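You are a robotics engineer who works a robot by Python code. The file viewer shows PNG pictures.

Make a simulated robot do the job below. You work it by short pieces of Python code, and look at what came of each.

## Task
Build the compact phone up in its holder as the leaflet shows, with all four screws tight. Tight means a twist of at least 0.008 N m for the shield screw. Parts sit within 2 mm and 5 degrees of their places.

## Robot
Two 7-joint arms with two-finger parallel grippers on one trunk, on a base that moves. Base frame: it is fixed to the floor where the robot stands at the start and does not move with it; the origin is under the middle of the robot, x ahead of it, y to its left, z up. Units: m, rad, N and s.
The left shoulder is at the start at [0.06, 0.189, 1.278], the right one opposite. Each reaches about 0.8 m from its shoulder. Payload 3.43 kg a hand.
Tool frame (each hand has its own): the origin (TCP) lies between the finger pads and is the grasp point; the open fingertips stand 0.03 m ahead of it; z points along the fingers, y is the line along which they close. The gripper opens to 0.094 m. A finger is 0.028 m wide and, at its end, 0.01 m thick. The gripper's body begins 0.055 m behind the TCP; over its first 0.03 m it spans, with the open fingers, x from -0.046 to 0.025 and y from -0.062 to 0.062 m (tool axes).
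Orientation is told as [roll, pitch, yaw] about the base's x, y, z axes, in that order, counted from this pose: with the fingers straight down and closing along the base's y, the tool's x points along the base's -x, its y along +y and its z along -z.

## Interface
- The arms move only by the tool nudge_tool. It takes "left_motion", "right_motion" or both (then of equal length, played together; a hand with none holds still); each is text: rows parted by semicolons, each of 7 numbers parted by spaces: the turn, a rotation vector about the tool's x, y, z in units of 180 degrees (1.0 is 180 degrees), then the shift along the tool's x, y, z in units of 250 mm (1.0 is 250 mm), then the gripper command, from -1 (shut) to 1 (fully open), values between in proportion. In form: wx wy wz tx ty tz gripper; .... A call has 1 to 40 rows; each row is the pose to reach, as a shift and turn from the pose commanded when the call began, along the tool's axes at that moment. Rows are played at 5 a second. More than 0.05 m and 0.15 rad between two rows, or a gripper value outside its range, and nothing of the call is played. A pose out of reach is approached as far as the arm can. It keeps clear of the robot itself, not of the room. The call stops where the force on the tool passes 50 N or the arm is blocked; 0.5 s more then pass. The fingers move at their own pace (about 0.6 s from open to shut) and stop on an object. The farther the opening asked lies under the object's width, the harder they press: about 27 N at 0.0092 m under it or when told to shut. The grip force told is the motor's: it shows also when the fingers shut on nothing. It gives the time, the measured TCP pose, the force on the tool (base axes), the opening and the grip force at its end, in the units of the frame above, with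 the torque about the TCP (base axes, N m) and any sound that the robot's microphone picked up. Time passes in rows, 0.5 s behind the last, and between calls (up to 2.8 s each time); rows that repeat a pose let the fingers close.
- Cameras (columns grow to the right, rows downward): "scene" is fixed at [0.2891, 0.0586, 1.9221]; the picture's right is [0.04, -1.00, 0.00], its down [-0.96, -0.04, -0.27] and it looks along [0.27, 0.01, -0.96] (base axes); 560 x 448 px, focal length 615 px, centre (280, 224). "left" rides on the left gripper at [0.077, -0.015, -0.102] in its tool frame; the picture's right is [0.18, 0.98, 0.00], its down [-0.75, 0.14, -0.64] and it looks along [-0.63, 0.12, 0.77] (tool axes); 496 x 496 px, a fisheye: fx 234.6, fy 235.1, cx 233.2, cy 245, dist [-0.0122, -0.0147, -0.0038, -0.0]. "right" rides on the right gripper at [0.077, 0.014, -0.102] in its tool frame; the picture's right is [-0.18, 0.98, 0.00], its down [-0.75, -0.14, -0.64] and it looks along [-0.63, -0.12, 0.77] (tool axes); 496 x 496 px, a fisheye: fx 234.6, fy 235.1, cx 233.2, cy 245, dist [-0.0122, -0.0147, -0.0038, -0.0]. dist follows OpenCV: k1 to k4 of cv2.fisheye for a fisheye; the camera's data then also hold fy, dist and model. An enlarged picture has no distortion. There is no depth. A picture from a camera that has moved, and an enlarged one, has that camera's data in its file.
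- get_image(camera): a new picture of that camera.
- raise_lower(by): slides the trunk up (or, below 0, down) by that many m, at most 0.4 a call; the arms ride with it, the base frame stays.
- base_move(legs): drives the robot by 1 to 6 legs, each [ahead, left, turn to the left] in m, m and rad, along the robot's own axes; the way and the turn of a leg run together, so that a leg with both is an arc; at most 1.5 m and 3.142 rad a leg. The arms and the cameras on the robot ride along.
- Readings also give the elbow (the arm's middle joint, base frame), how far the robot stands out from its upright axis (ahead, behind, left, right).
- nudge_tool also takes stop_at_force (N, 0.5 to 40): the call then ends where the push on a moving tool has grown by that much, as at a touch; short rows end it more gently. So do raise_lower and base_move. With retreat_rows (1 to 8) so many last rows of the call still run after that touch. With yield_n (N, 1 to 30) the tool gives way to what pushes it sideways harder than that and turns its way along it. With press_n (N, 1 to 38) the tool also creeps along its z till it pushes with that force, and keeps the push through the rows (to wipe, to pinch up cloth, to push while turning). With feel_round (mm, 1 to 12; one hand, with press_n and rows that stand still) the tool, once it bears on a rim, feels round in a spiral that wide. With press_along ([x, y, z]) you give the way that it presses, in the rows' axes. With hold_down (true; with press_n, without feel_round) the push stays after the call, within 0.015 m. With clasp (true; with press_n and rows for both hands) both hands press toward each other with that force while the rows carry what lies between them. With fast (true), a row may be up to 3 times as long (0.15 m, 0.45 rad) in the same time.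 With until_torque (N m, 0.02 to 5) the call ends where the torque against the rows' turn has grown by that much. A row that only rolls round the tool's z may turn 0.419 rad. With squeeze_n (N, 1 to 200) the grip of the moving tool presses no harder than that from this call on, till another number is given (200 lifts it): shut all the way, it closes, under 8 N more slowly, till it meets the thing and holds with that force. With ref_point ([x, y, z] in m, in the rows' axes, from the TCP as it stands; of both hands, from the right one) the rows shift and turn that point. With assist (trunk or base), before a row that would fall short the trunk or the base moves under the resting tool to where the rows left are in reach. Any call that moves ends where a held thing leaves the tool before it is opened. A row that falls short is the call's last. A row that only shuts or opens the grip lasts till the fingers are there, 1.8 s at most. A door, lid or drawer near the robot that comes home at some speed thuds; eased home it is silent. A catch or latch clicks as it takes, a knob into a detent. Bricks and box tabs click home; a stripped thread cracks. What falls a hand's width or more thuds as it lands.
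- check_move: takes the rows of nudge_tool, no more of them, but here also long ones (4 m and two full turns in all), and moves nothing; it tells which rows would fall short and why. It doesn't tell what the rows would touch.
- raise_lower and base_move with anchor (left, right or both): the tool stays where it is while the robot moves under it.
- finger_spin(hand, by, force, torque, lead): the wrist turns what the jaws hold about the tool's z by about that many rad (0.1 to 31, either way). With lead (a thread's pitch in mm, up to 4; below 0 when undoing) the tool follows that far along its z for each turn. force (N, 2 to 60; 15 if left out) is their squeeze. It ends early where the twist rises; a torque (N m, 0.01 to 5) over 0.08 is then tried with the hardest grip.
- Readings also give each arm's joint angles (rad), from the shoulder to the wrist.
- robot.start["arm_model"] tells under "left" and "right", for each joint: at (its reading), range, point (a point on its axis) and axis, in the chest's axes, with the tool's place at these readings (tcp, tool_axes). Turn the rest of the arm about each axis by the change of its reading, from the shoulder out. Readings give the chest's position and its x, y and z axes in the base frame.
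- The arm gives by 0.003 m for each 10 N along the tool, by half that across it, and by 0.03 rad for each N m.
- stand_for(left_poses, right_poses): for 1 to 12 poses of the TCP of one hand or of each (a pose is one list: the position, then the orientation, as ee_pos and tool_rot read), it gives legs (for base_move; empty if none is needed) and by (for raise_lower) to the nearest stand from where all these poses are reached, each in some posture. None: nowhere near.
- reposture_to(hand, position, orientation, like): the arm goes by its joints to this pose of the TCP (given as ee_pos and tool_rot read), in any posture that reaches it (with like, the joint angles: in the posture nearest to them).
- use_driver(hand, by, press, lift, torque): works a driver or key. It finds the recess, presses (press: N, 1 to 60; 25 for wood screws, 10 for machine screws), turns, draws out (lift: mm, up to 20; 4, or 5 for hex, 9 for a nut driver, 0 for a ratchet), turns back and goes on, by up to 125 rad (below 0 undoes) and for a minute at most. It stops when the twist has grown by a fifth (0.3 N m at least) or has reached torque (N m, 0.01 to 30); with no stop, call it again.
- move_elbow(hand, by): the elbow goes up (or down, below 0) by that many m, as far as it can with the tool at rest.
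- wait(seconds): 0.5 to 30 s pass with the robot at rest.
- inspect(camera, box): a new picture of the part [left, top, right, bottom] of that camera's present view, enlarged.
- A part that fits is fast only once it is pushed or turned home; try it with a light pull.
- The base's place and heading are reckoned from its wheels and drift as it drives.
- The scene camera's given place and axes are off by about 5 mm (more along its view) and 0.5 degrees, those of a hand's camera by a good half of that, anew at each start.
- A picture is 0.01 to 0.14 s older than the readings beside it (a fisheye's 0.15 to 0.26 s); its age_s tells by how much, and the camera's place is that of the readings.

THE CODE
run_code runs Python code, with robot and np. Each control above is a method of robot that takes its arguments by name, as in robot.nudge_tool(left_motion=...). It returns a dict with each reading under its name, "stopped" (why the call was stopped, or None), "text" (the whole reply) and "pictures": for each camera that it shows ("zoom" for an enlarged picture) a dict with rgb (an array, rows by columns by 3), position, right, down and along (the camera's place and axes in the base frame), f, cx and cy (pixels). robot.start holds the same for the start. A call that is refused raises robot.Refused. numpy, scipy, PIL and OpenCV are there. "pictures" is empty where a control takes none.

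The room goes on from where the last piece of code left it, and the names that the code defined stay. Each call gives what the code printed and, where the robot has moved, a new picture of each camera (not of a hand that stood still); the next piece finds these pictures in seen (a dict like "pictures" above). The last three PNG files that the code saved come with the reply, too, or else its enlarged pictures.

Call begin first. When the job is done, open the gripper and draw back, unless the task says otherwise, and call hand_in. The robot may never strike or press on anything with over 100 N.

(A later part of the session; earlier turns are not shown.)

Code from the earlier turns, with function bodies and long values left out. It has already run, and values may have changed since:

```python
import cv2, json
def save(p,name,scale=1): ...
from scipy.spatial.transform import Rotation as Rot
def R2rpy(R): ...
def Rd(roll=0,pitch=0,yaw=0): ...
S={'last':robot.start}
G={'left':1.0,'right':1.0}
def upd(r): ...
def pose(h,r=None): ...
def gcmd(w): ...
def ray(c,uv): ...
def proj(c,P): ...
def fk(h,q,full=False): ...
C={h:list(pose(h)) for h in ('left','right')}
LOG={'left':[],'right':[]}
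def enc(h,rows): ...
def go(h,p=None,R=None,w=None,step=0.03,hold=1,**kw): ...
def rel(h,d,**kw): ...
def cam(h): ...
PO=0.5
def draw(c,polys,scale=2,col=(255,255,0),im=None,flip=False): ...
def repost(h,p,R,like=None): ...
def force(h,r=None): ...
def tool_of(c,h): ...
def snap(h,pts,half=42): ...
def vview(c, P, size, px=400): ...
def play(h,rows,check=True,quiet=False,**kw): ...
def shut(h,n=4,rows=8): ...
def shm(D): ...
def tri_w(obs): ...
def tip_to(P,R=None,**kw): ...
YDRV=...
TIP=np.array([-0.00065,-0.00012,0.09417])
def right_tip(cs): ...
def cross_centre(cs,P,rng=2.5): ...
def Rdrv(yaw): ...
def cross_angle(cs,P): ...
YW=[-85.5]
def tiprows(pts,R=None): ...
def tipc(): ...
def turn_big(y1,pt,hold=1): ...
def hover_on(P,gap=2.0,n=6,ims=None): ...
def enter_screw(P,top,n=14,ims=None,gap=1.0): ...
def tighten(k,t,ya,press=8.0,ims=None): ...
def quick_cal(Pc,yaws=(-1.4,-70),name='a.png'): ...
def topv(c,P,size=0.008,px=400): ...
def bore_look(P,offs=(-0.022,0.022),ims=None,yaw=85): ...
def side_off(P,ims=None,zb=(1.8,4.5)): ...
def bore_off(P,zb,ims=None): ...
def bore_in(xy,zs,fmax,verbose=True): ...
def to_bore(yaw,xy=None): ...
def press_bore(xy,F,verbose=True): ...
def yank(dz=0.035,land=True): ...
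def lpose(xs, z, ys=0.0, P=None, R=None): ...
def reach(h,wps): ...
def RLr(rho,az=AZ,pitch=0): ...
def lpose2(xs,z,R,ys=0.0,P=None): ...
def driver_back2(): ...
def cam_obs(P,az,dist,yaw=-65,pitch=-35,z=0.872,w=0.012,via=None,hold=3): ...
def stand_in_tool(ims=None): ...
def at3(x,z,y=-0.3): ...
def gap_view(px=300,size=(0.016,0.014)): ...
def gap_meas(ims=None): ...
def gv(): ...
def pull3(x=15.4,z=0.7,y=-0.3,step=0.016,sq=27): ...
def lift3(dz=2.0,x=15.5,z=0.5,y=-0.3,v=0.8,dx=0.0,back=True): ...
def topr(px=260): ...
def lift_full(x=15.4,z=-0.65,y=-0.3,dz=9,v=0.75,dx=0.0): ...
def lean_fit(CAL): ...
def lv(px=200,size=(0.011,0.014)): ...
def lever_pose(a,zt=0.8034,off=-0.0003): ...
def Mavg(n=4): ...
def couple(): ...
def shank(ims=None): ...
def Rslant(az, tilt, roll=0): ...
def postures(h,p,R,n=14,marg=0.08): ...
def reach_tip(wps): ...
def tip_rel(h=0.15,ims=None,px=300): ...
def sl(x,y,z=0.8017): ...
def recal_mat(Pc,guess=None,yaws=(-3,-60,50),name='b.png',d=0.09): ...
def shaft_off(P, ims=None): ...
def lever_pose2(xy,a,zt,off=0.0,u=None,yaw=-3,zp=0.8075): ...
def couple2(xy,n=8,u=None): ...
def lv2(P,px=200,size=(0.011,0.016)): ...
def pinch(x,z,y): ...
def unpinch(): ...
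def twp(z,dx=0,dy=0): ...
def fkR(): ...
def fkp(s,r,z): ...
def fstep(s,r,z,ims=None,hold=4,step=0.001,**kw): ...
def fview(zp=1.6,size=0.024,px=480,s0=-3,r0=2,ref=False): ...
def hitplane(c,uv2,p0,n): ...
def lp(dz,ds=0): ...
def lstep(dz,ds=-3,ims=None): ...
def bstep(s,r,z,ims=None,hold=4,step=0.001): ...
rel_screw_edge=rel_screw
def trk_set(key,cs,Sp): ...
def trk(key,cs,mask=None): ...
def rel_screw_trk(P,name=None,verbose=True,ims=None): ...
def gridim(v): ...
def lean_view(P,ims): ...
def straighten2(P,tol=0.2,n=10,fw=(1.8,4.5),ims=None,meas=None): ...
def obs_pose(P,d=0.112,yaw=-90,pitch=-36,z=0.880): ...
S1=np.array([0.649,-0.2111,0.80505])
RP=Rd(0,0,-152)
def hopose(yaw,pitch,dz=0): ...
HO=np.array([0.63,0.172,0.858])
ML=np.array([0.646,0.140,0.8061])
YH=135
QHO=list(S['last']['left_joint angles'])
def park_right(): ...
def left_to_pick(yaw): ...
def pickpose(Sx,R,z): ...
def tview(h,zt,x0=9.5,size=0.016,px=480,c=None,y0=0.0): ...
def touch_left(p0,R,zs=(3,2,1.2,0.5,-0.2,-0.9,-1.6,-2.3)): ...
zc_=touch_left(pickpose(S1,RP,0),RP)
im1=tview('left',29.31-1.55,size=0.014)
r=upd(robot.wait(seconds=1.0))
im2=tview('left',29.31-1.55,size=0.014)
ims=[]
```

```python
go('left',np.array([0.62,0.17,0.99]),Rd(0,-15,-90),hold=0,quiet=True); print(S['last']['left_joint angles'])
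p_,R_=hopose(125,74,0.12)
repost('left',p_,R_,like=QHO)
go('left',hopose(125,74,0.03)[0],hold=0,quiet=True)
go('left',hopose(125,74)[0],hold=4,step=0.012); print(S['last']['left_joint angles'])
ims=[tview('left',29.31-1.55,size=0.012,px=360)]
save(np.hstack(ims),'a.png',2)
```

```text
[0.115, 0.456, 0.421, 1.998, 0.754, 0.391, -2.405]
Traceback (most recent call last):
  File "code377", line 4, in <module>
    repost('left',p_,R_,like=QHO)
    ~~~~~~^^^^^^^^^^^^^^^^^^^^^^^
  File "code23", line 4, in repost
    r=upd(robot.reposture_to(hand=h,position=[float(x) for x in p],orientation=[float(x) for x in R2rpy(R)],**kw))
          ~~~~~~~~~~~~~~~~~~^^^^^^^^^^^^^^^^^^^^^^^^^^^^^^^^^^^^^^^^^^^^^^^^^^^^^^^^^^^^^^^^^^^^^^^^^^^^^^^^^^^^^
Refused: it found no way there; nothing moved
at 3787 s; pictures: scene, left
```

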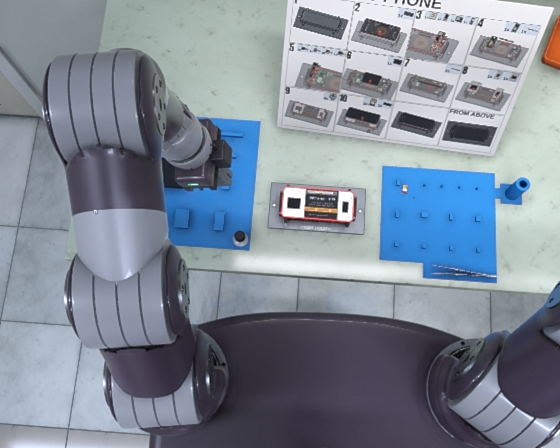

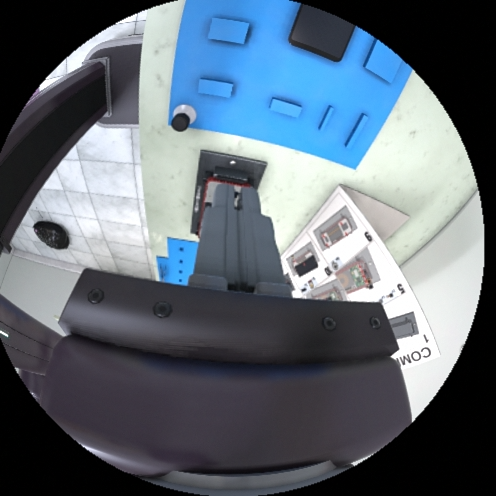

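```python
def left_to_ho():
    repost('left',np.array([0.62,0.17,0.99]),Rd(0,-35,-80),like=[0.3,0.5,0.5,1.9,-1.9,-0.66,0.2])
    p_,R_=hopose(110,74,0.11); Rflip=R_@Rot.from_euler('z',180,degrees=True).as_matrix()
    go('left',p_,Rflip,hold=0,quiet=True); print(S['last']['left_joint angles'])
    go('left',p_,Rflip@Rot.from_euler('z',-90,degrees=True).as_matrix(),hold=0,quiet=True)
    go('left',*hopose(125,74,0.09),hold=0,quiet=True)
    go('left',hopose(125,74,0.025)[0],hold=0,quiet=True)
    go('left',hopose(125,74)[0],hold=4,step=0.012); print(S['last']['left_joint angles'])
left_to_ho()
ims=[tview('left',29.31-1.55,size=0.012,px=360)]
save(np.hstack(ims),'a.png',2)
```

```text
Traceback (most recent call last):
  File "code378", line 10, in <module>
    left_to_ho()
    ~~~~~~~~~~^^
  File "code378", line 3, in left_to_ho
    repost('left',np.array([0.62,0.17,0.99]),Rd(0,-35,-80),like=[0.3,0.5,0.5,1.9,-1.9,-0.66,0.2])
    ~~~~~~^^^^^^^^^^^^^^^^^^^^^^^^^^^^^^^^^^^^^^^^^^^^^^^^^^^^^^^^^^^^^^^^^^^^^^^^^^^^^^^^^^^^^^^
  File "code23", line 4, in repost
    r=upd(robot.reposture_to(hand=h,position=[float(x) for x in p],orientation=[float(x) for x in R2rpy(R)],**kw))
          ~~~~~~~~~~~~~~~~~~^^^^^^^^^^^^^^^^^^^^^^^^^^^^^^^^^^^^^^^^^^^^^^^^^^^^^^^^^^^^^^^^^^^^^^^^^^^^^^^^^^^^^
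Refused: it found no way there; nothing moved
at 3787 s; pictures: scene
```

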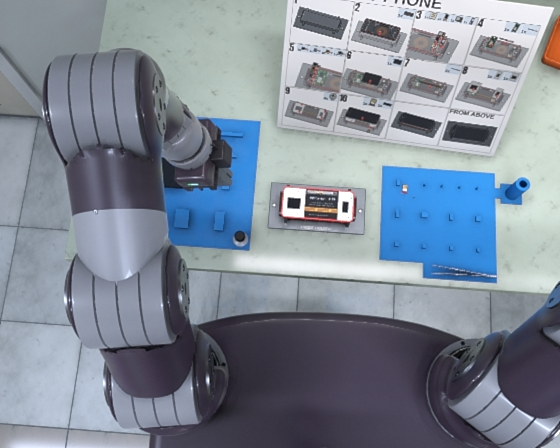

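```python
go('left',np.array([0.62,0.19,0.99]),Rd(0,0,-45),hold=0,quiet=True)
go('left',np.array([0.62,0.19,0.99]),Rd(0,0,0),hold=1,quiet=True); q=S['last']['left_joint angles']; print(q)
ch=np.array(S['last']['chest position'])
q1=np.array(q); q1[4]=0; q1[5]=-0.5
P_,R_=fk('left',q1); print(P_+ch,np.degrees(R2rpy(R_)))
try:
    repost('left',P_+ch,R_,like=q1)
except Exception as e: print(e)
```

```text
[0.007, 0.586, 0.136, 2.182, 0.002, 0.236, -0.012]
[0.7564 0.191  1.0446] [  0.6337 -42.317   -0.5385]
left t=3793.0 p [0.7556 0.1918 1.0448] rpy [  0.97 -41.83  -0.69] F [-0.5, 0.8, -0.1] w 0.0028 gf 4.7 stopped None
[0.003, 0.538, 0.215, 2.14, 0.012, -0.483, -0.021]
at 3793 s; pictures: scene, left
```

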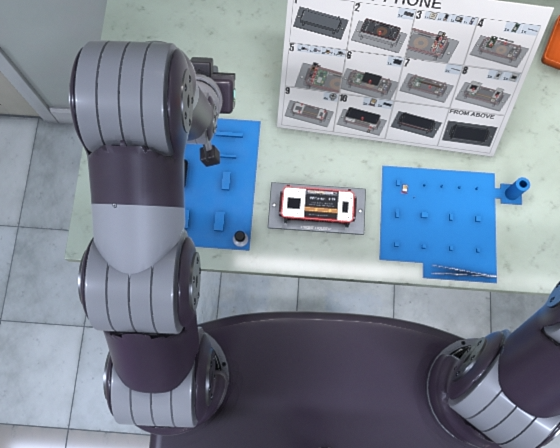

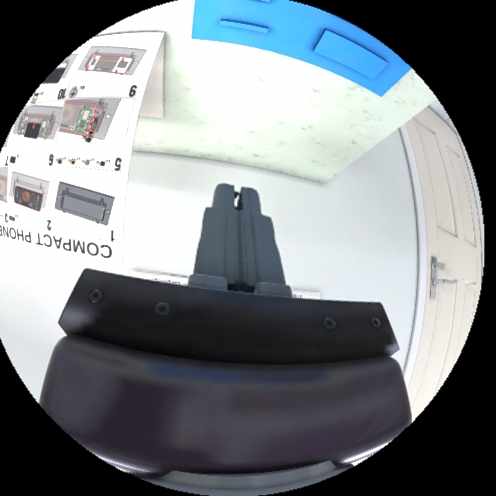

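```python
def left_to_ho2():
    go('left',np.array([0.67,0.20,1.01]),Rd(0,-58,-35),hold=0,quiet=True)
    p_,R_=hopose(115,74,0.11); Rflip=R_@Rot.from_euler('z',180,degrees=True).as_matrix()
    go('left',p_,Rflip,hold=0,quiet=True); print(S['last']['left_joint angles'])
    go('left',p_,Rflip@Rot.from_euler('z',-90,degrees=True).as_matrix(),hold=0,quiet=True)
    go('left',*hopose(125,74,0.09),hold=0,quiet=True)
    go('left',hopose(125,74,0.025)[0],hold=0,quiet=True)
    go('left',hopose(125,74)[0],hold=4,step=0.012); print(S['last']['left_joint angles'])
left_to_ho2()
ims=[tview('left',29.31-1.55,size=0.012,px=360)]
save(np.hstack(ims),'a.png',2)
```

```text
[0.682, 1.028, 0.372, 1.868, -1.78, -1.26, -0.127]
left at [0.6132 0.196  0.8565] [ -0.  74. 125.] err [ 1.1 -0.4  0.9] [ 0.  -0.2  0.1] F [0.07, 0.13, -0.17] w 0.0028 gf 4.9
[0.707, 1.487, 0.213, 1.761, -1.569, -1.278, 2.805]
at 3808 s; pictures: scene, left, a.png
```

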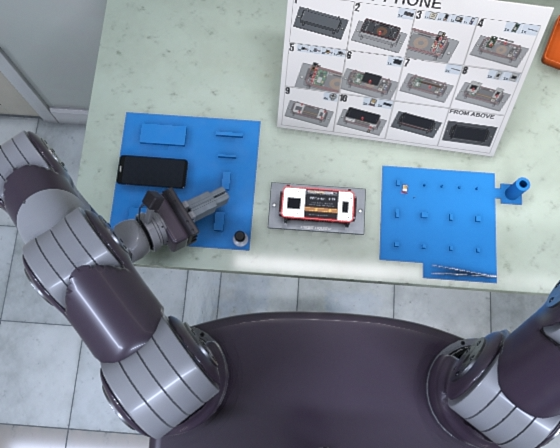

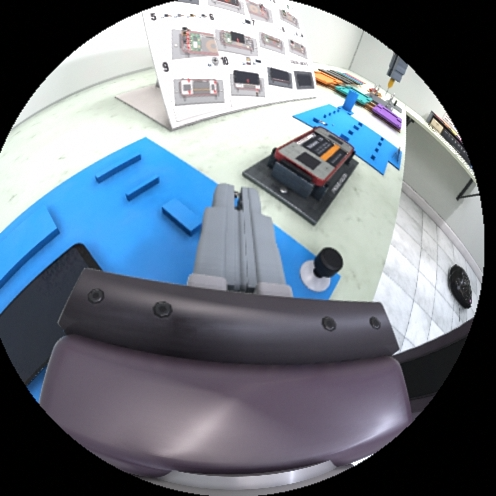

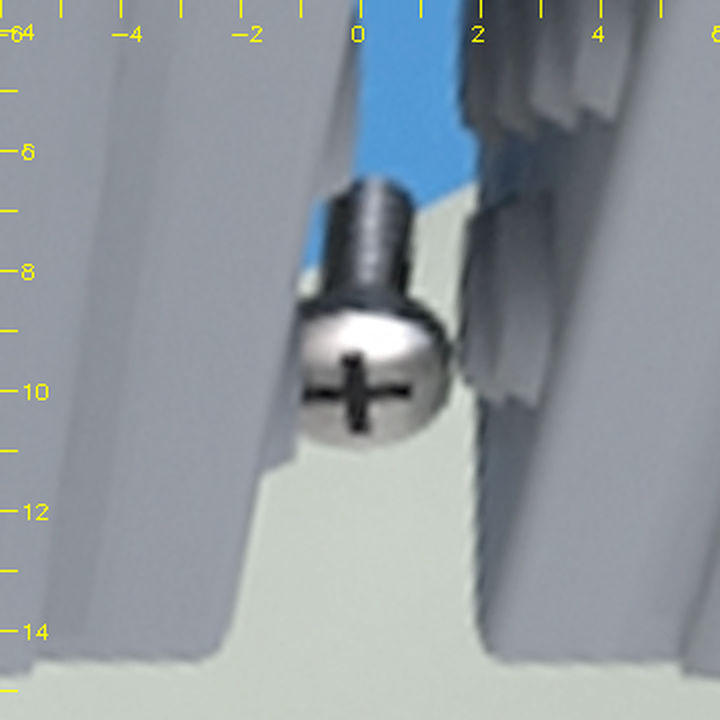

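```python
def upright_R(axis_tool,yaw=125):
    R=Rd(0,74,yaw); a=R@(axis_tool/np.linalg.norm(axis_tool)); v=np.cross(a,[0,0,1.]); 
    return Rot.from_rotvec(v/np.linalg.norm(v)*np.arcsin(np.linalg.norm(v))).as_matrix()@R
RU=upright_R(np.array([np.cos(np.radians(15)),-0.11,-np.sin(np.radians(15))]))
ST=np.array([0.0100,0,0.02931-0.00165])
print(reach('left',[(HO-RU@ST,RU)]))
go('left',HO-RU@ST,RU,hold=2); print(S['last']['left_joint angles'])
def right_to_ho(yaw):
    tip_to(np.array([0.62,-0.22,0.895]),Rdrv(60),hold=0,quiet=True)
    tip_to(np.array([0.64,0.0,0.895]),Rdrv(100),hold=0,quiet=True)
    tip_to(np.array([0.646,0.13,0.89]),Rdrv(yaw),hold=0,quiet=True); YW[0]=yaw
    tip_to(HO+[0,0,0.025],hold=0,quiet=True,step=0.015)
    tip_to(HO+[0,0,0.009],hold=4,step=0.006,stop_at_force=2)
right_to_ho(125)
pl,Rl=pose('left'); P=pl+Rl@ST
a_=snap('right',[P+[0,0,0.002]]); b_=snap('left',[P+[0,0,0.006]]); t1,up=right_tip(a_)
save(np.hstack([np.array(draw(vview(cs,P+[0,0,0.003],(0.016,0.02),400),[[t1],[P]],1,(255,0,0))) for cs in (a_,b_)]),'a.png',1.5)
```

```text
every row is in reach
left at [0.6134 0.1961 0.8555] [-23.   73.8 102.9] err [ 0.8 -0.3  0.4] [-0.1  0.1  0.1] F [-0.1, 0.06, 0.3] w 0.0028 gf 5.0
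[0.712, 1.497, 0.229, 1.747, -1.55, -1.304, 2.686]
right at [0.6294 0.1727 0.961 ] [ -0.    1.2 125. ] err [-0.6  1.5  0.3] [-0.   0.2  0. ] F [0.07, -0.13, -0.4] w 0.0125 gf 23.4
at 3817 s; pictures: scene, right, left, a.png
```

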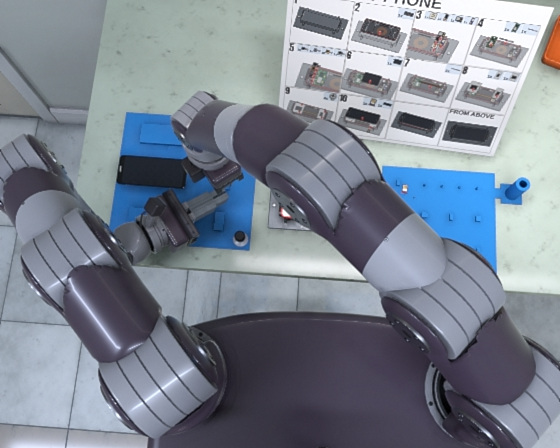

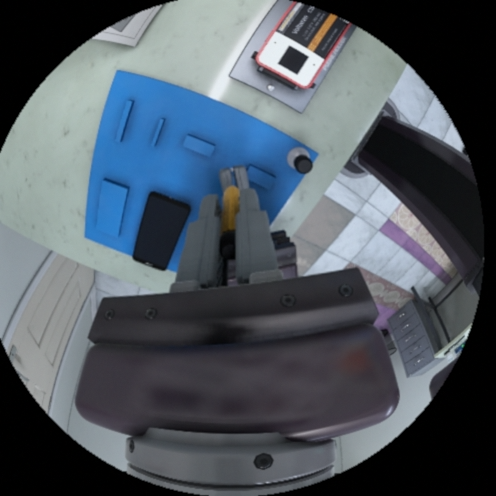

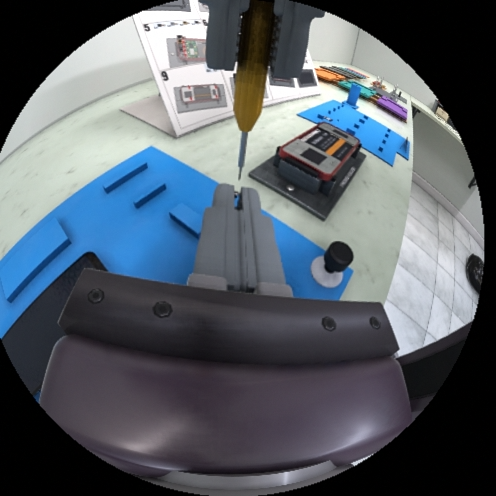

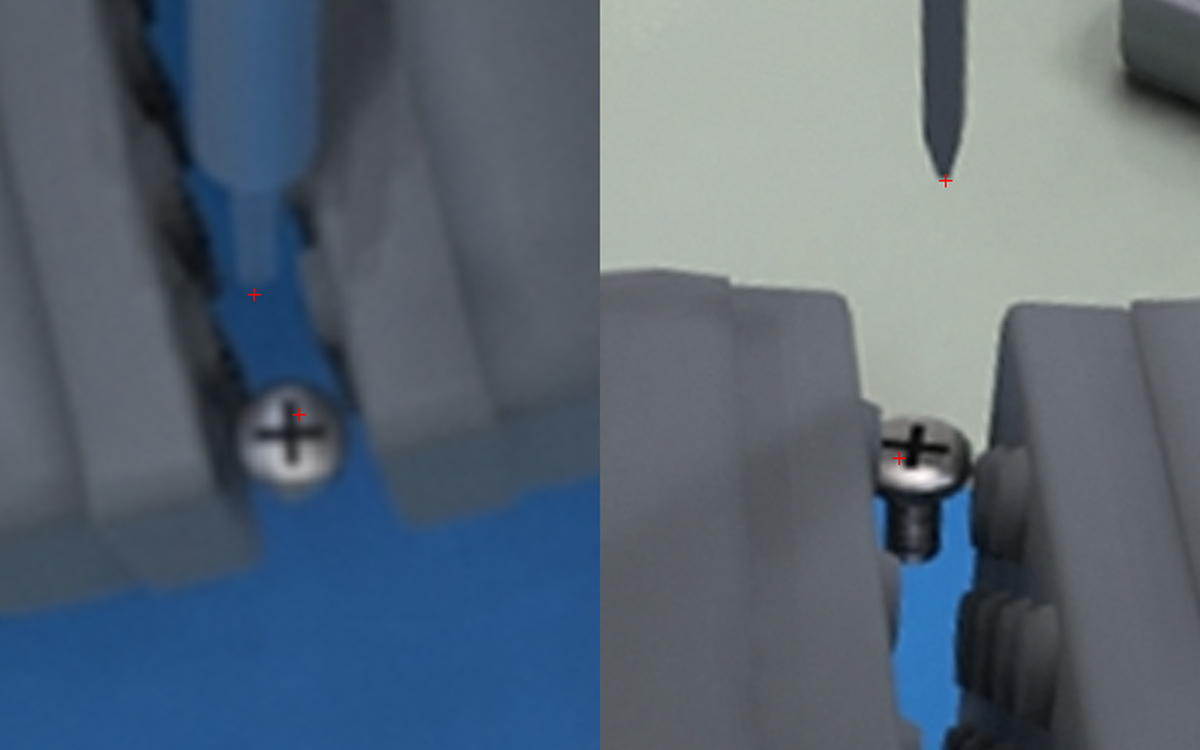

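```python
def mark_held():
    pl,Rl=pose('left'); P=pl+Rl@ST
    a_=snap('right',[P+[0,0,0.002]]); b_=snap('left',[P+[0,0,0.006]])
    c1=cross_centre(a_,P); c2=cross_centre(b_,P); Q,res=tri_w([(a_[0],c1),(b_[0],c2)])
    return a_,b_,c1,c2,Q,P
a_,b_,c1,c2,Q,P=mark_held(); an=cross_angle(a_,c1); print(c1,c2,Q,an,cross_angle(b_,c2))
yw=YW[0]+((an-YW[0]+45)%90-45); print(yw)
t1,up=right_tip(a_); tgt=tipc()+(Q-t1)+[0,0,0.0055]
turn_big(yw,tgt,hold=4)
a_,b_,c1,c2,Q,P=mark_held(); print(c1,c2,Q,cross_angle(a_,c1))
trk_set('r',a_,c1); trk_set('l',b_,c2)
save(np.hstack([gridim(vview(a_,c1,(0.008,0.008),480)),gridim(vview(b_,c2,(0.008,0.008),480))]),'a.png')
rel_screw=rel_screw_trk; P=Q.copy(); d,_=rel_screw(P,name='b.png')
```

```text
[0.6304 0.1729 0.8573] [0.6304 0.1729 0.8573] [0.6304 0.1729 0.8573] 24.582937227881473 25.290806774241712
114.58293722788147
[0.6306 0.1732 0.8574] [0.6303 0.173  0.8574] [0.6304 0.1731 0.8575] 24.33271422123204
 tip-head [ 0.65 -0.02  5.38] res 0.06 F [-0.01  0.52 -0.53]
at 3819 s; pictures: scene, right, a.png, b.png
```

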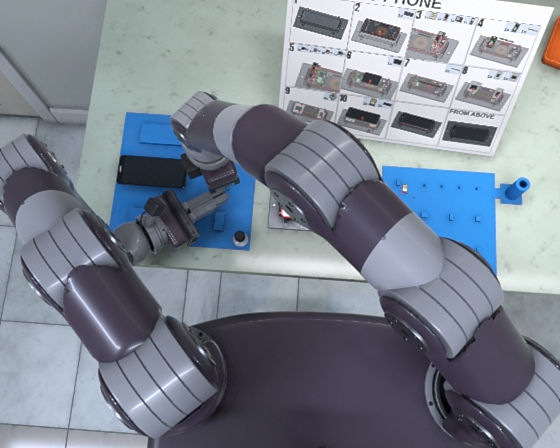

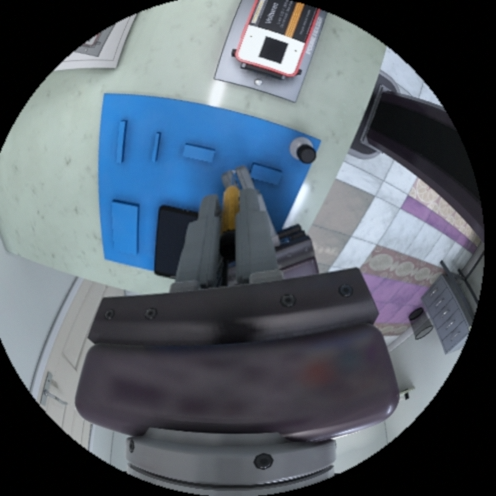

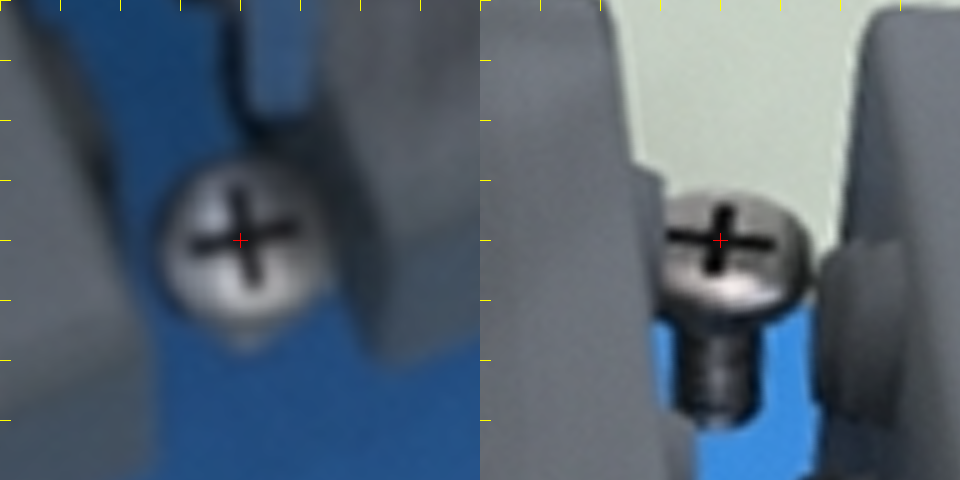

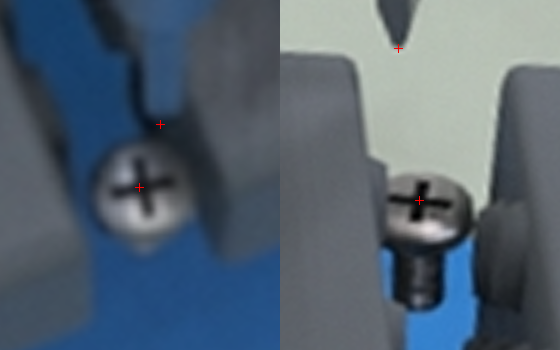

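```python
v=vview(a_,c1,(0.008,0.008),48); p_,R_=tool_of(a_[0],'right'); dl=(v['right']@R_)*0.08; YDRV[:2]+=dl[:2]; TIP[:]=YDRV[:3]*1e-3; print(YDRV[:3])
ims=[]
t=tipc()-d; play('right',tiprows([t+[0,0,0.0045]]*5),check=False,quiet=True)
top=hover_on(P,gap=2.0,n=4,ims=ims)
ok=enter_screw(P,top,ims=ims); print(ok)
d,s1=rel_screw(P,ims=ims); print(force('left'))
save(np.hstack(ims),'a.png',1.5)
```

```text
[-0.9958 -0.0509 94.    ]
 tip-head [-0.28 -0.07  4.43] res 0.00 F [-0.1  -0.12  0.05]
 tip-head [-0.17 -0.15  2.18] res 0.02 F [ 0.11 -0.01 -0.26]
 tip-head [-0.26  0.69  1.99] res 0.00 F [-0.1  -0.05 -0.35]
 tip-head [0.09 0.21 1.67] res 0.02 F [ 0.32 -0.04 -0.22]
top cmd [0.6308 0.1719 0.8576] sd [0.11 0.3  0.16]
 tip-head [0.14 0.1  0.72] res 0.02 F [ 0.29 -0.28 -0.44]
right at [0.6303 0.1727 0.9501] [ -0.    1.2 114.6] err [0.7 0.4 1.6] [-0.1  0.1 -0.1] F [0.02, -0.02, -0.1] w 0.0125 gf 24.0
True
 tip-head [ 0.17  0.01 -0.69] res 0.02 F [ 0.02 -0.02 -0.1 ]
[ 0.34  0.02 -0.09]
at 3828 s; pictures: scene, right, a.png
```

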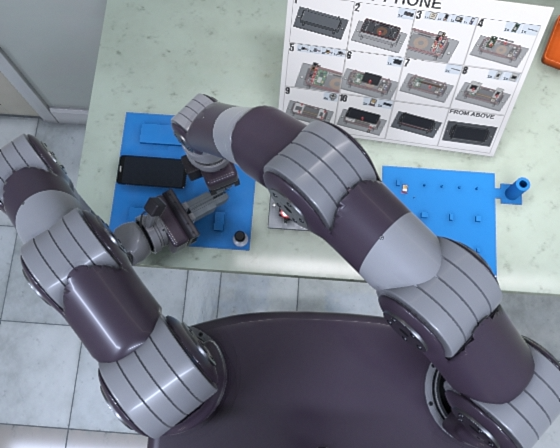

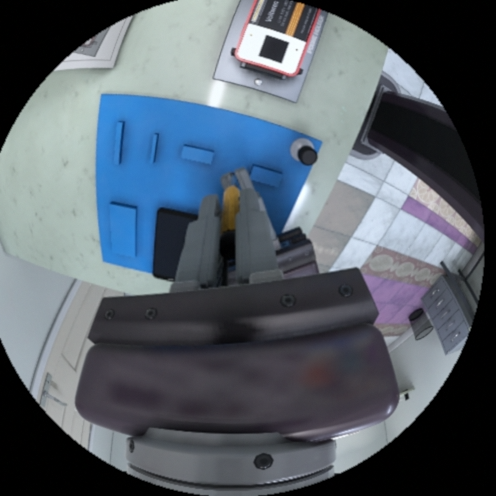

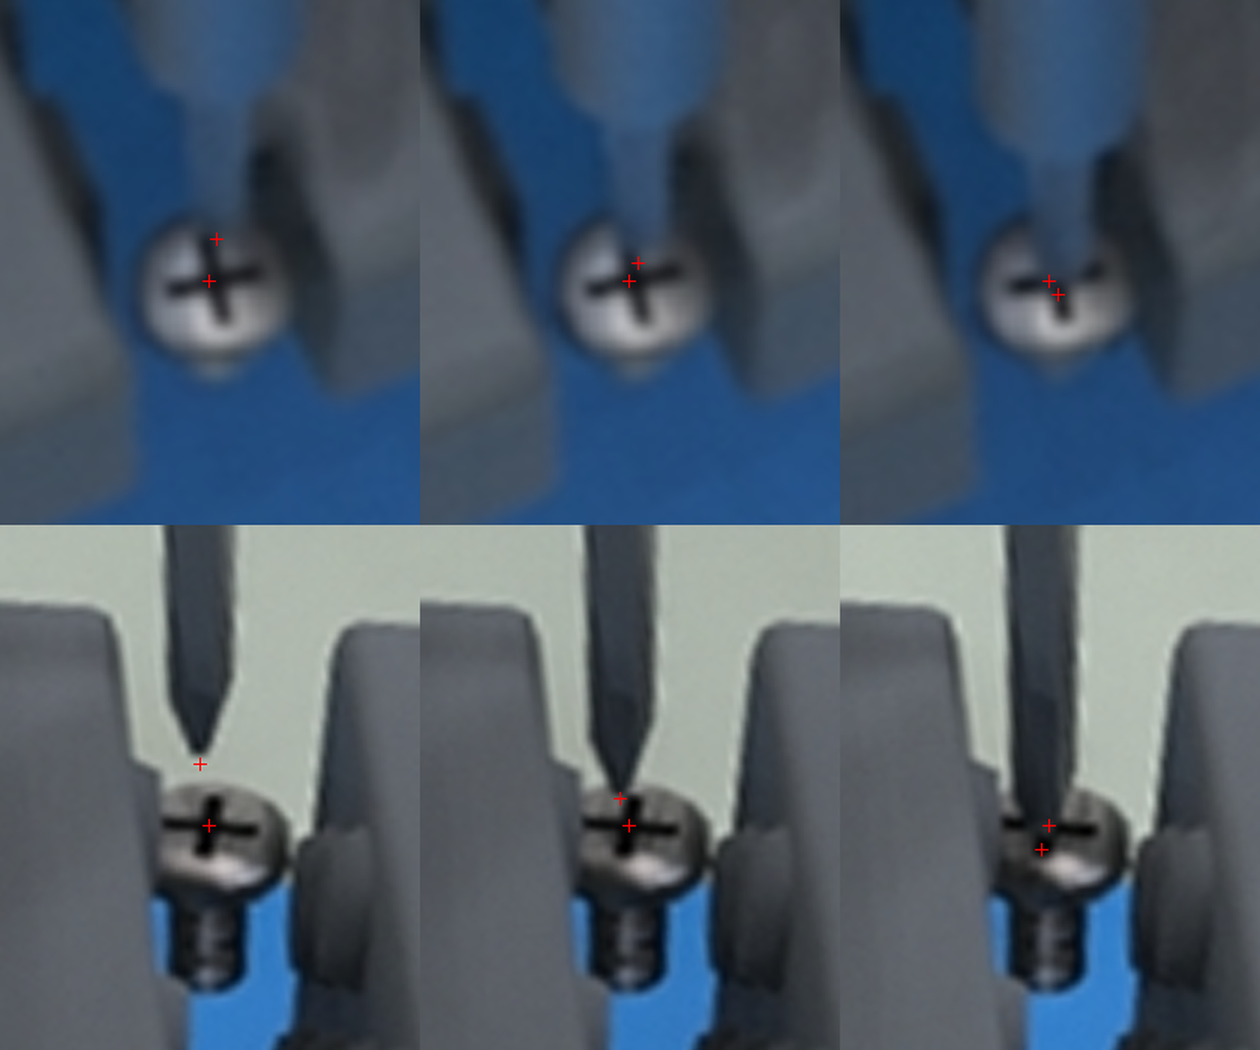

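```python
ims=[]
for k in range(6):
    f=force('right'); t=tipc()+np.r_[f[:2]/4.0*0.6e-3,-0.0005]
    play('right',tiprows([t]*5),check=False,quiet=True); im_=[]; d,s1=rel_screw(P,ims=im_); print('  left F',force('left'),S['last']['left_gripper_width'])
    ims+=im_
    if force('right')[2]>2.2: break
save(np.hstack(ims[-3:]),'a.png',1.5)
```

```text
tip-head [ 0.14 -0.13 -0.83] res 0.04 F [-0.25 -0.27  1.12]
  left F [ 0.01  0.28 -1.66] 0.0029
 tip-head [ 0.04  0.07 -1.44] res 0.11 F [-0.35 -0.07  2.62]
  left F [ 0.17 -0.04 -2.32] 0.0029
at 3830 s; pictures: scene, a.png
```

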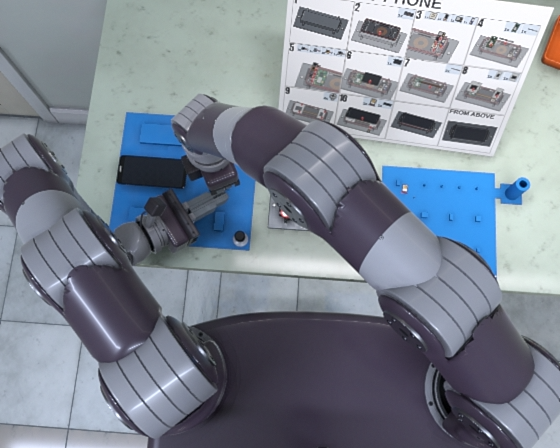

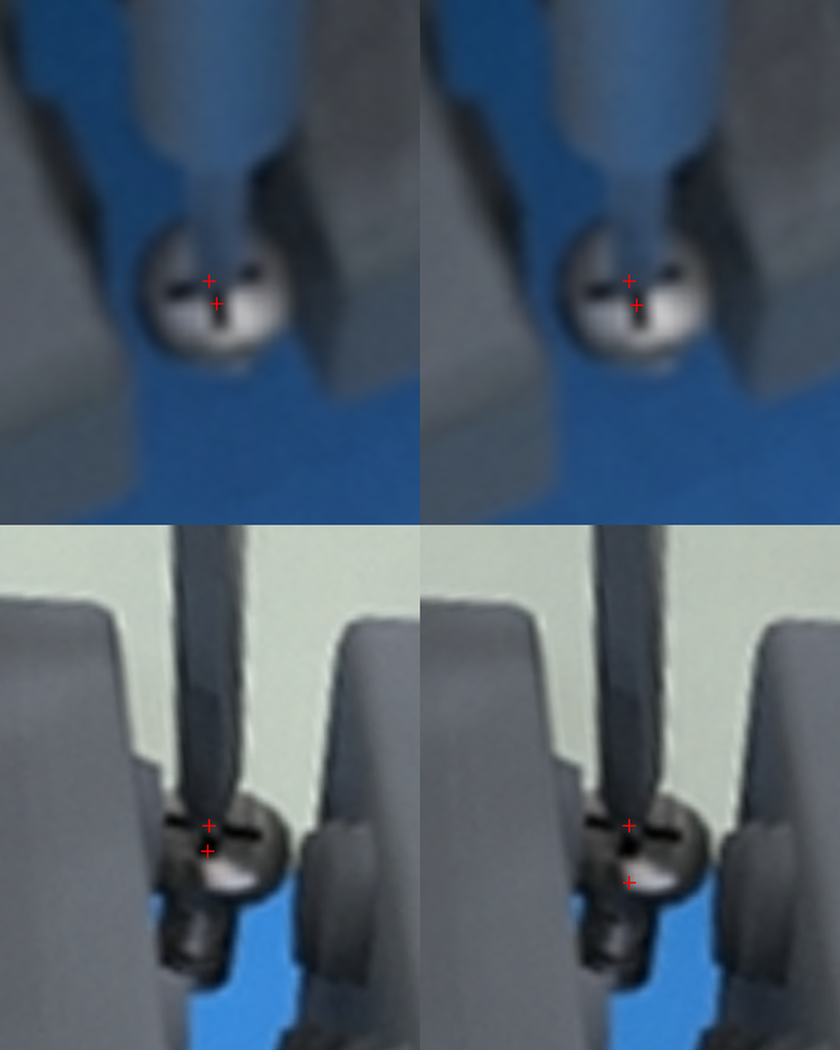

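```python
rel_screw=rel_screw_edge
def play2(rowsL,rowsR,**kw):
    r=upd(robot.nudge_tool(left_motion=';'.join(enc('left',rowsL)),right_motion=';'.join(enc('right',rowsR)),**kw))
    for h,rw in (('left',rowsL),('right',rowsR)):
        if r['stopped']: C[h]=list(pose(h,r))
        else: C[h]=[rw[-1][0].copy(),rw[-1][1].copy()]
        G[h]=rw[-1][2]; LOG[h]=[(C[h][0].copy(),C[h][1].copy(),*pose(h,r))]
    if r['stopped']: print('STOPPED',r['stopped'])
    return r
def ensure_press(fmin=0.9,n=4):
    for _ in range(n):
        if force('right')[2]>fmin: return True
        play('right',tiprows([tipc()-[0,0,0.0006]]*3),check=False,quiet=True); print('  lower',force('right'))
    return force('right')[2]>fmin
def handover_drop(y1=YH):
    t0=tipc(); y0=YW[0]; t1=ML-[0,0,0.0006]; n=max(4,int(np.ceil(abs(y1-y0)/8)))
    rr=[(C['right'][0],C['right'][1],-1.0)]*2
    for i in range(1,n+1):
        s=0.5-0.5*np.cos(np.pi*i/n); q=t0+(t1+[0,0,0.006]-t0)*s; R=Rdrv(y0+(y1-y0)*i/n); rr.append((q-R@TIP,R,-1.0))
    rr+=tiprows([t1+[0,0,z_] for z_ in (0.0035,0.0022,0.0016,0.0008,0,0,0)],Rdrv(y1))
    rl=[(C['left'][0],C['left'][1],gcmd(0.03))]*2+[(C['left'][0],C['left'][1],gcmd(0.08))]*(len(rr)-2)
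    t=robot.check_move(left_motion=';'.join(enc('left',rl)),right_motion=';'.join(enc('right',rr)))['text']
    assert 'fall short' not in t,t
    t_0=S['last']['time']; r=play2(rl,rr); YW[0]=y1; print('took',r['time']-t_0,force('right'),r['left_gripper_width'])
    return ensure_press()
print(handover_drop())
PM_=np.r_[ML[:2],0.8071]; ims=[]; lean_view(PM_,ims); save(np.hstack(ims),'a.png',1.5)
```

```text
took 3.400000000000091 [ 0.35  0.01 -0.46] 0.0799
  lower [-0.03 -0.3  -0.42]
  lower [0.11 0.29 0.15]
  lower [-0.07  0.22  0.73]
  lower [-0.18  0.1   0.12]
False
F [-0.18  0.1   0.12] tipc [0.646  0.14   0.8021]
at 3837 s; pictures: scene, right, left, a.png
```

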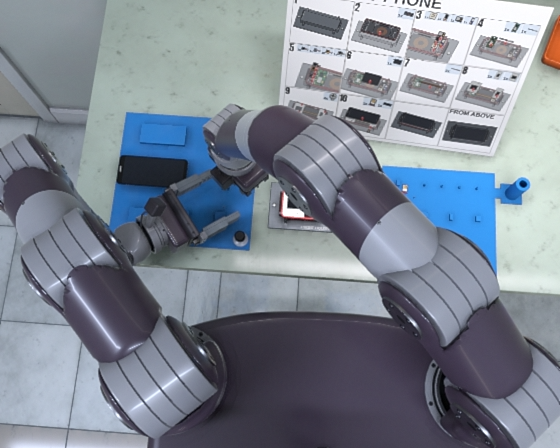

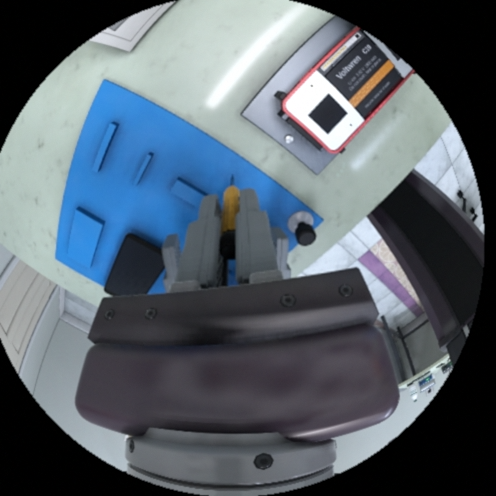

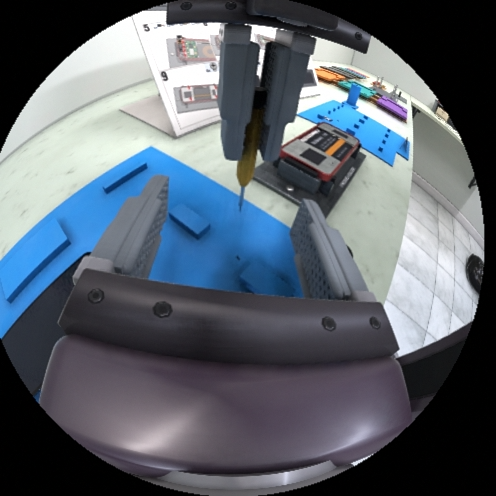

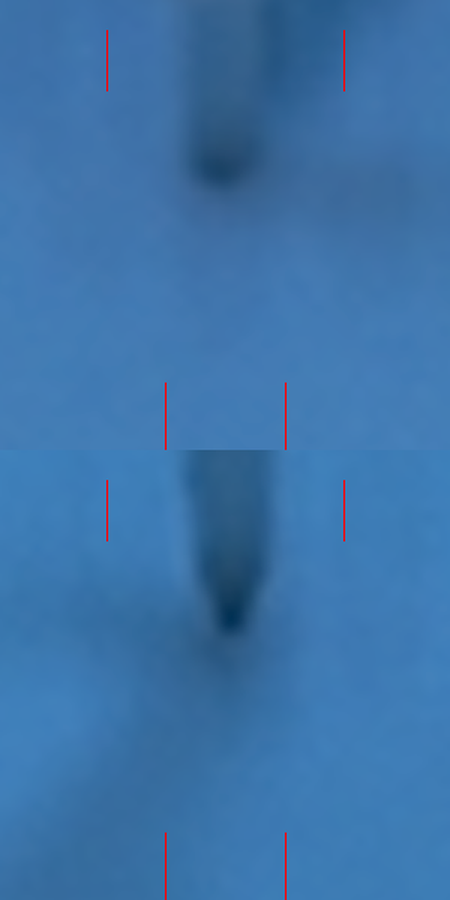

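```python
c0=cam('left'); d=ray(c0,np.array([238.,258.])); Px=c0['position']+d*(0.805-c0['position'][2])/d[2]; print(Px)
tip_to(tipc()+[0,0,0.012],hold=2,quiet=True,step=0.005)
zl=snap('left',[Px],half=24)[0]; save(np.ascontiguousarray(zl['rgb']),'a.png',2)
```

```text
[0.618  0.1794 0.805 ]
at 3838 s; pictures: scene, right, a.png
```

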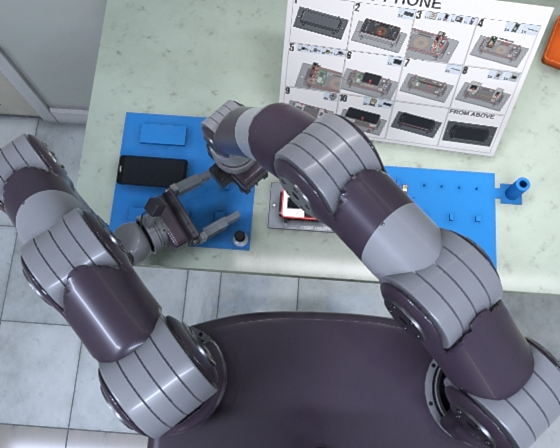

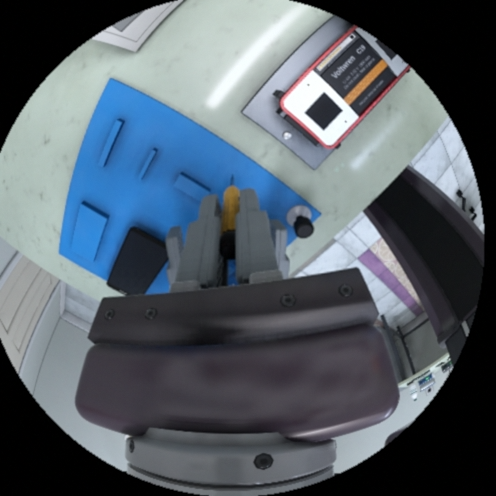

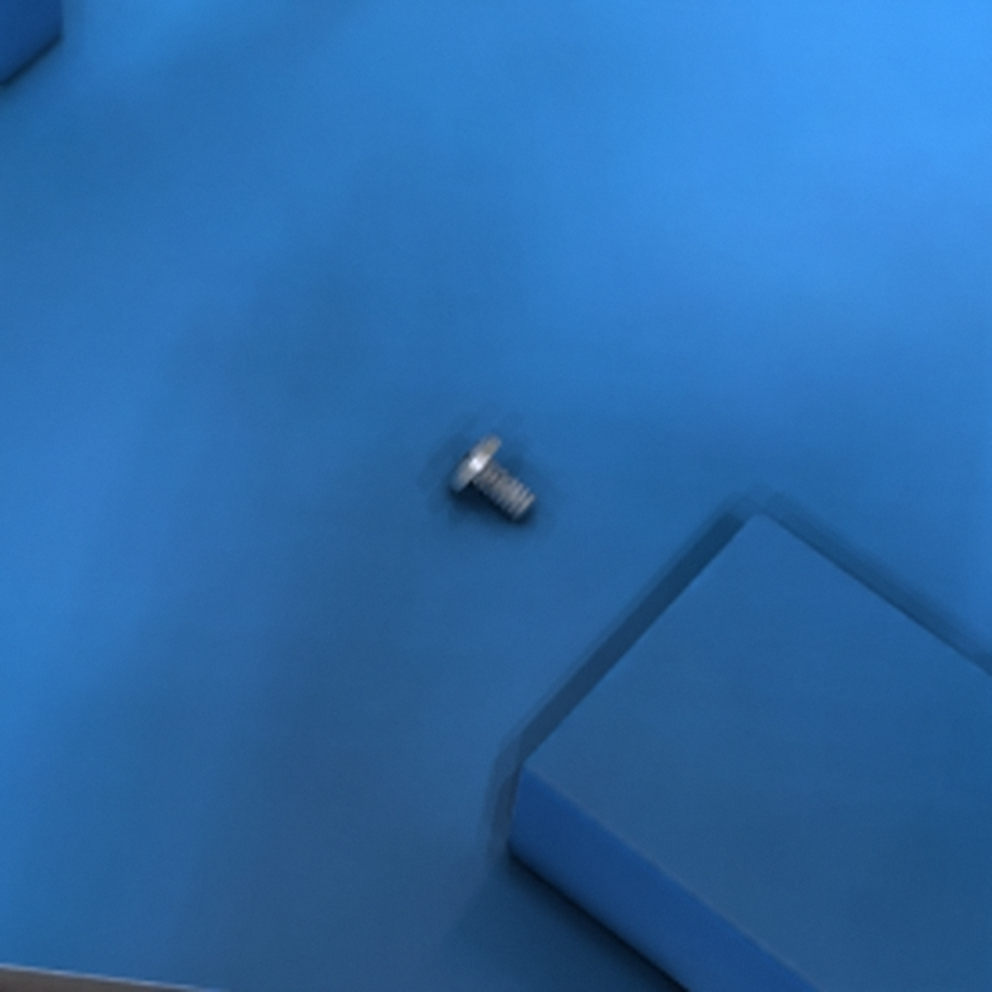

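```python
def hit_px(c,uv2,z,flip=False,scale=2):
    uv=np.array(uv2,float)/scale
    if flip: uv=np.array([c['rgb'].shape[1],c['rgb'].shape[0]])-uv
    d=ray(c,uv); return c['position']+d*(z-c['position'][2])/d[2]
Hh=hit_px(zl,(476,464),0.80505); Ff=hit_px(zl,(524,506),0.8043); az=np.degrees(np.arctan2(*(Ff-Hh)[[1,0]])); print(Hh,Ff,az)
for uv in [(762,513),(524,765)]: print(hit_px(zl,uv,0.8115))
tip_to(np.r_[tipc()[:2]+[0.004,-0.01],0.89],hold=0,quiet=True)
tip_to(np.array([0.64,-0.20,0.895]),Rdrv(90),hold=0,quiet=True); YW[0]=90
go('left',C['left'][0]+[0,0,0.10],w=0.02,hold=0,quiet=True)
yw=az-180
repost('left',np.array([0.63,0.18,0.97]),Rd(0,0,yw),like=[0.0,0.7,0.1,2.1,0,0.3,-0.2])
S1=Hh.copy(); XH=0.0100; RP=Rd(0,0,yw)
go('left',pickpose(S1,RP,30),RP,w=0.014,hold=0,quiet=True)
go('left',pickpose(S1,RP,11),RP,hold=4,step=0.012)
save(tview('left',29.31-1.55+11,size=0.024),'a.png',2)
```

```text
[0.6198 0.1789 0.8051] [0.617  0.1789 0.8043] -179.06393773141525
[0.6066 0.1763 0.8115]
[0.6073 0.193  0.8115]
left t=3846.2 p [0.6296 0.1794 0.9691] rpy [0.   0.11 0.92] F [0.8, -0.5, 0.5] w 0.022 gf 0.1 stopped None
[-0.028, 0.592, 0.241, 2.072, -0.003, 0.237, 0.049]
left at [0.6298 0.1791 0.8438] [0.  0.  0.9] err [-0.  -0.6  0.1] [-0.   0.1  0. ] F [0.18, -0.09, -0.2] w 0.0148 gf 0.0
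at 3849 s; pictures: scene, right, left, a.png
```

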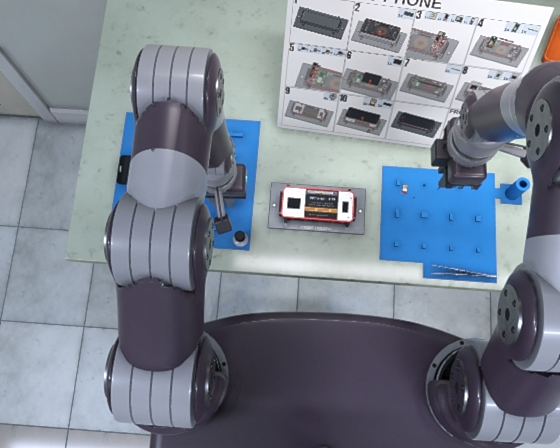

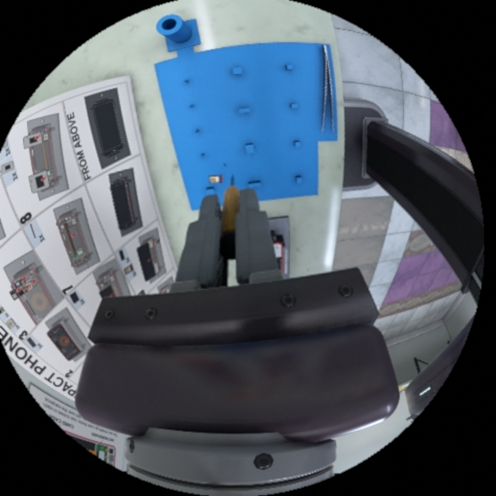

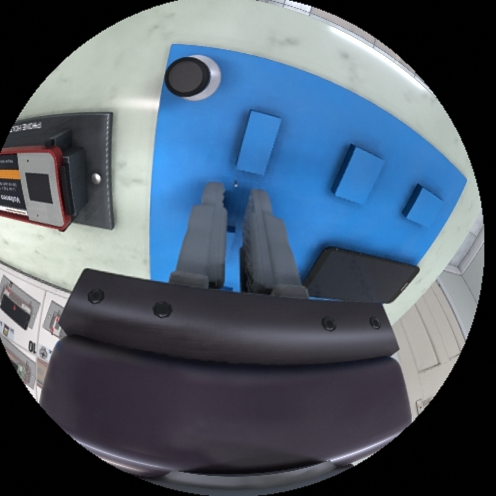

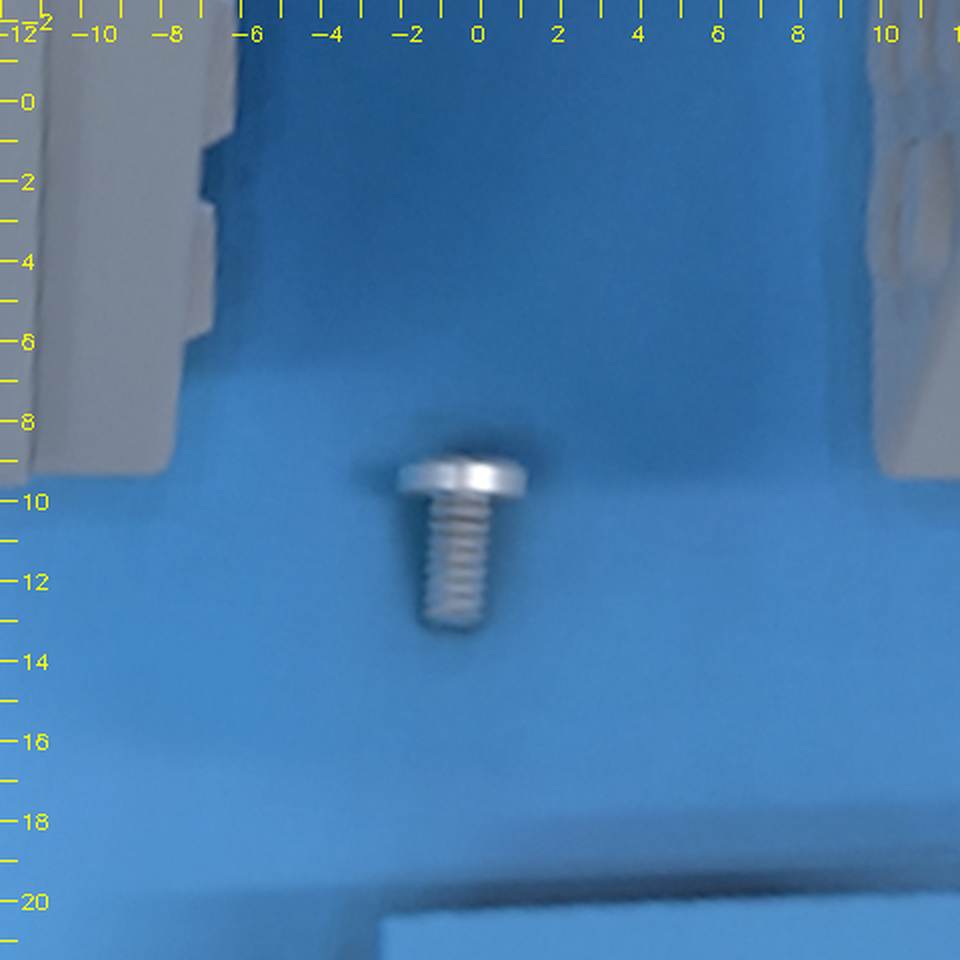

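```python
def pinch_flat(Sx,R,sq=4):
    go('left',pickpose(Sx,R,4),R,hold=1,step=0.004,quiet=True)
    zc=touch_left(pickpose(Sx,R,0),R,zs=(1.8,1.0,0.3,-0.4,-1.1,-1.8,-2.5)); im0=tview('left',29.31-1.55,size=0.012,px=360)
    play('left',[(C['left'][0],C['left'][1],gcmd(0.0095))]*3,check=False,quiet=True); shut('left',sq,rows=9)
    rel('left',[0,0,0.006],step=0.002,hold=2,quiet=True); return [im0,tview('left',29.31-1.55,size=0.012,px=360)]
S1=S1+RP@np.array([-0.0006,-0.00045,0])
ims=pinch_flat(S1,RP)
save(np.hstack(ims),'a.png',1.5)
SP=np.array([0.640,0.148,0.80505]); ch=np.array(S['last']['chest position'])
for y in (-45,-60,-75):
    R=Rd(0,-45,y); p=np.r_[SP[:2],0.8035]-R@np.array([0.0133,0,0.02931]); print(y,[q.round(2) for q in postures('left',p,R)])
```

```text
1.8 [-0.09  0.09  0.06] [0.01, 0.01, 0.0]
1.0 [-0.1   0.07  0.2 ] [0.02, 0.06, 0.03]
0.3 [-0.03  0.04 -0.04] [0.01, 0.05, 0.01]
-0.4 [-0.14 -0.06  0.  ] [0.01, 0.02, 0.0]
-1.1 [-2.12  0.45  2.2 ] [-0.03, 0.05, 0.0]
left at [0.6304 0.1786 0.8317] [0.  0.  0.9] err [ 0.7 -0.8  1.3] [0. 0. 0.] F [0.27, 0.47, 2.51] w 0.0029 gf 3.9
-45 [array([ 0.3 ,  0.85,  0.97,  1.55, -0.91, -0.91, -0.26])]
-60 [array([ 0.35,  1.34,  0.06,  2.03, -1.15, -0.87, -0.36]), array([0.35, 1.06, 0.58, 1.7 , 1.92, 0.84, 2.88]), array([ 0.35,  0.58,  1.51,  0.93, -1.52, -0.77,  0.18])]
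-75 [array([ 0.36,  0.63,  1.57,  0.64,  1.19,  0.86, -2.73]), array([ 0.36,  0.74,  1.25,  0.99, -1.82, -0.81,  0.22])]
at 3859 s; pictures: scene, left, a.png
```

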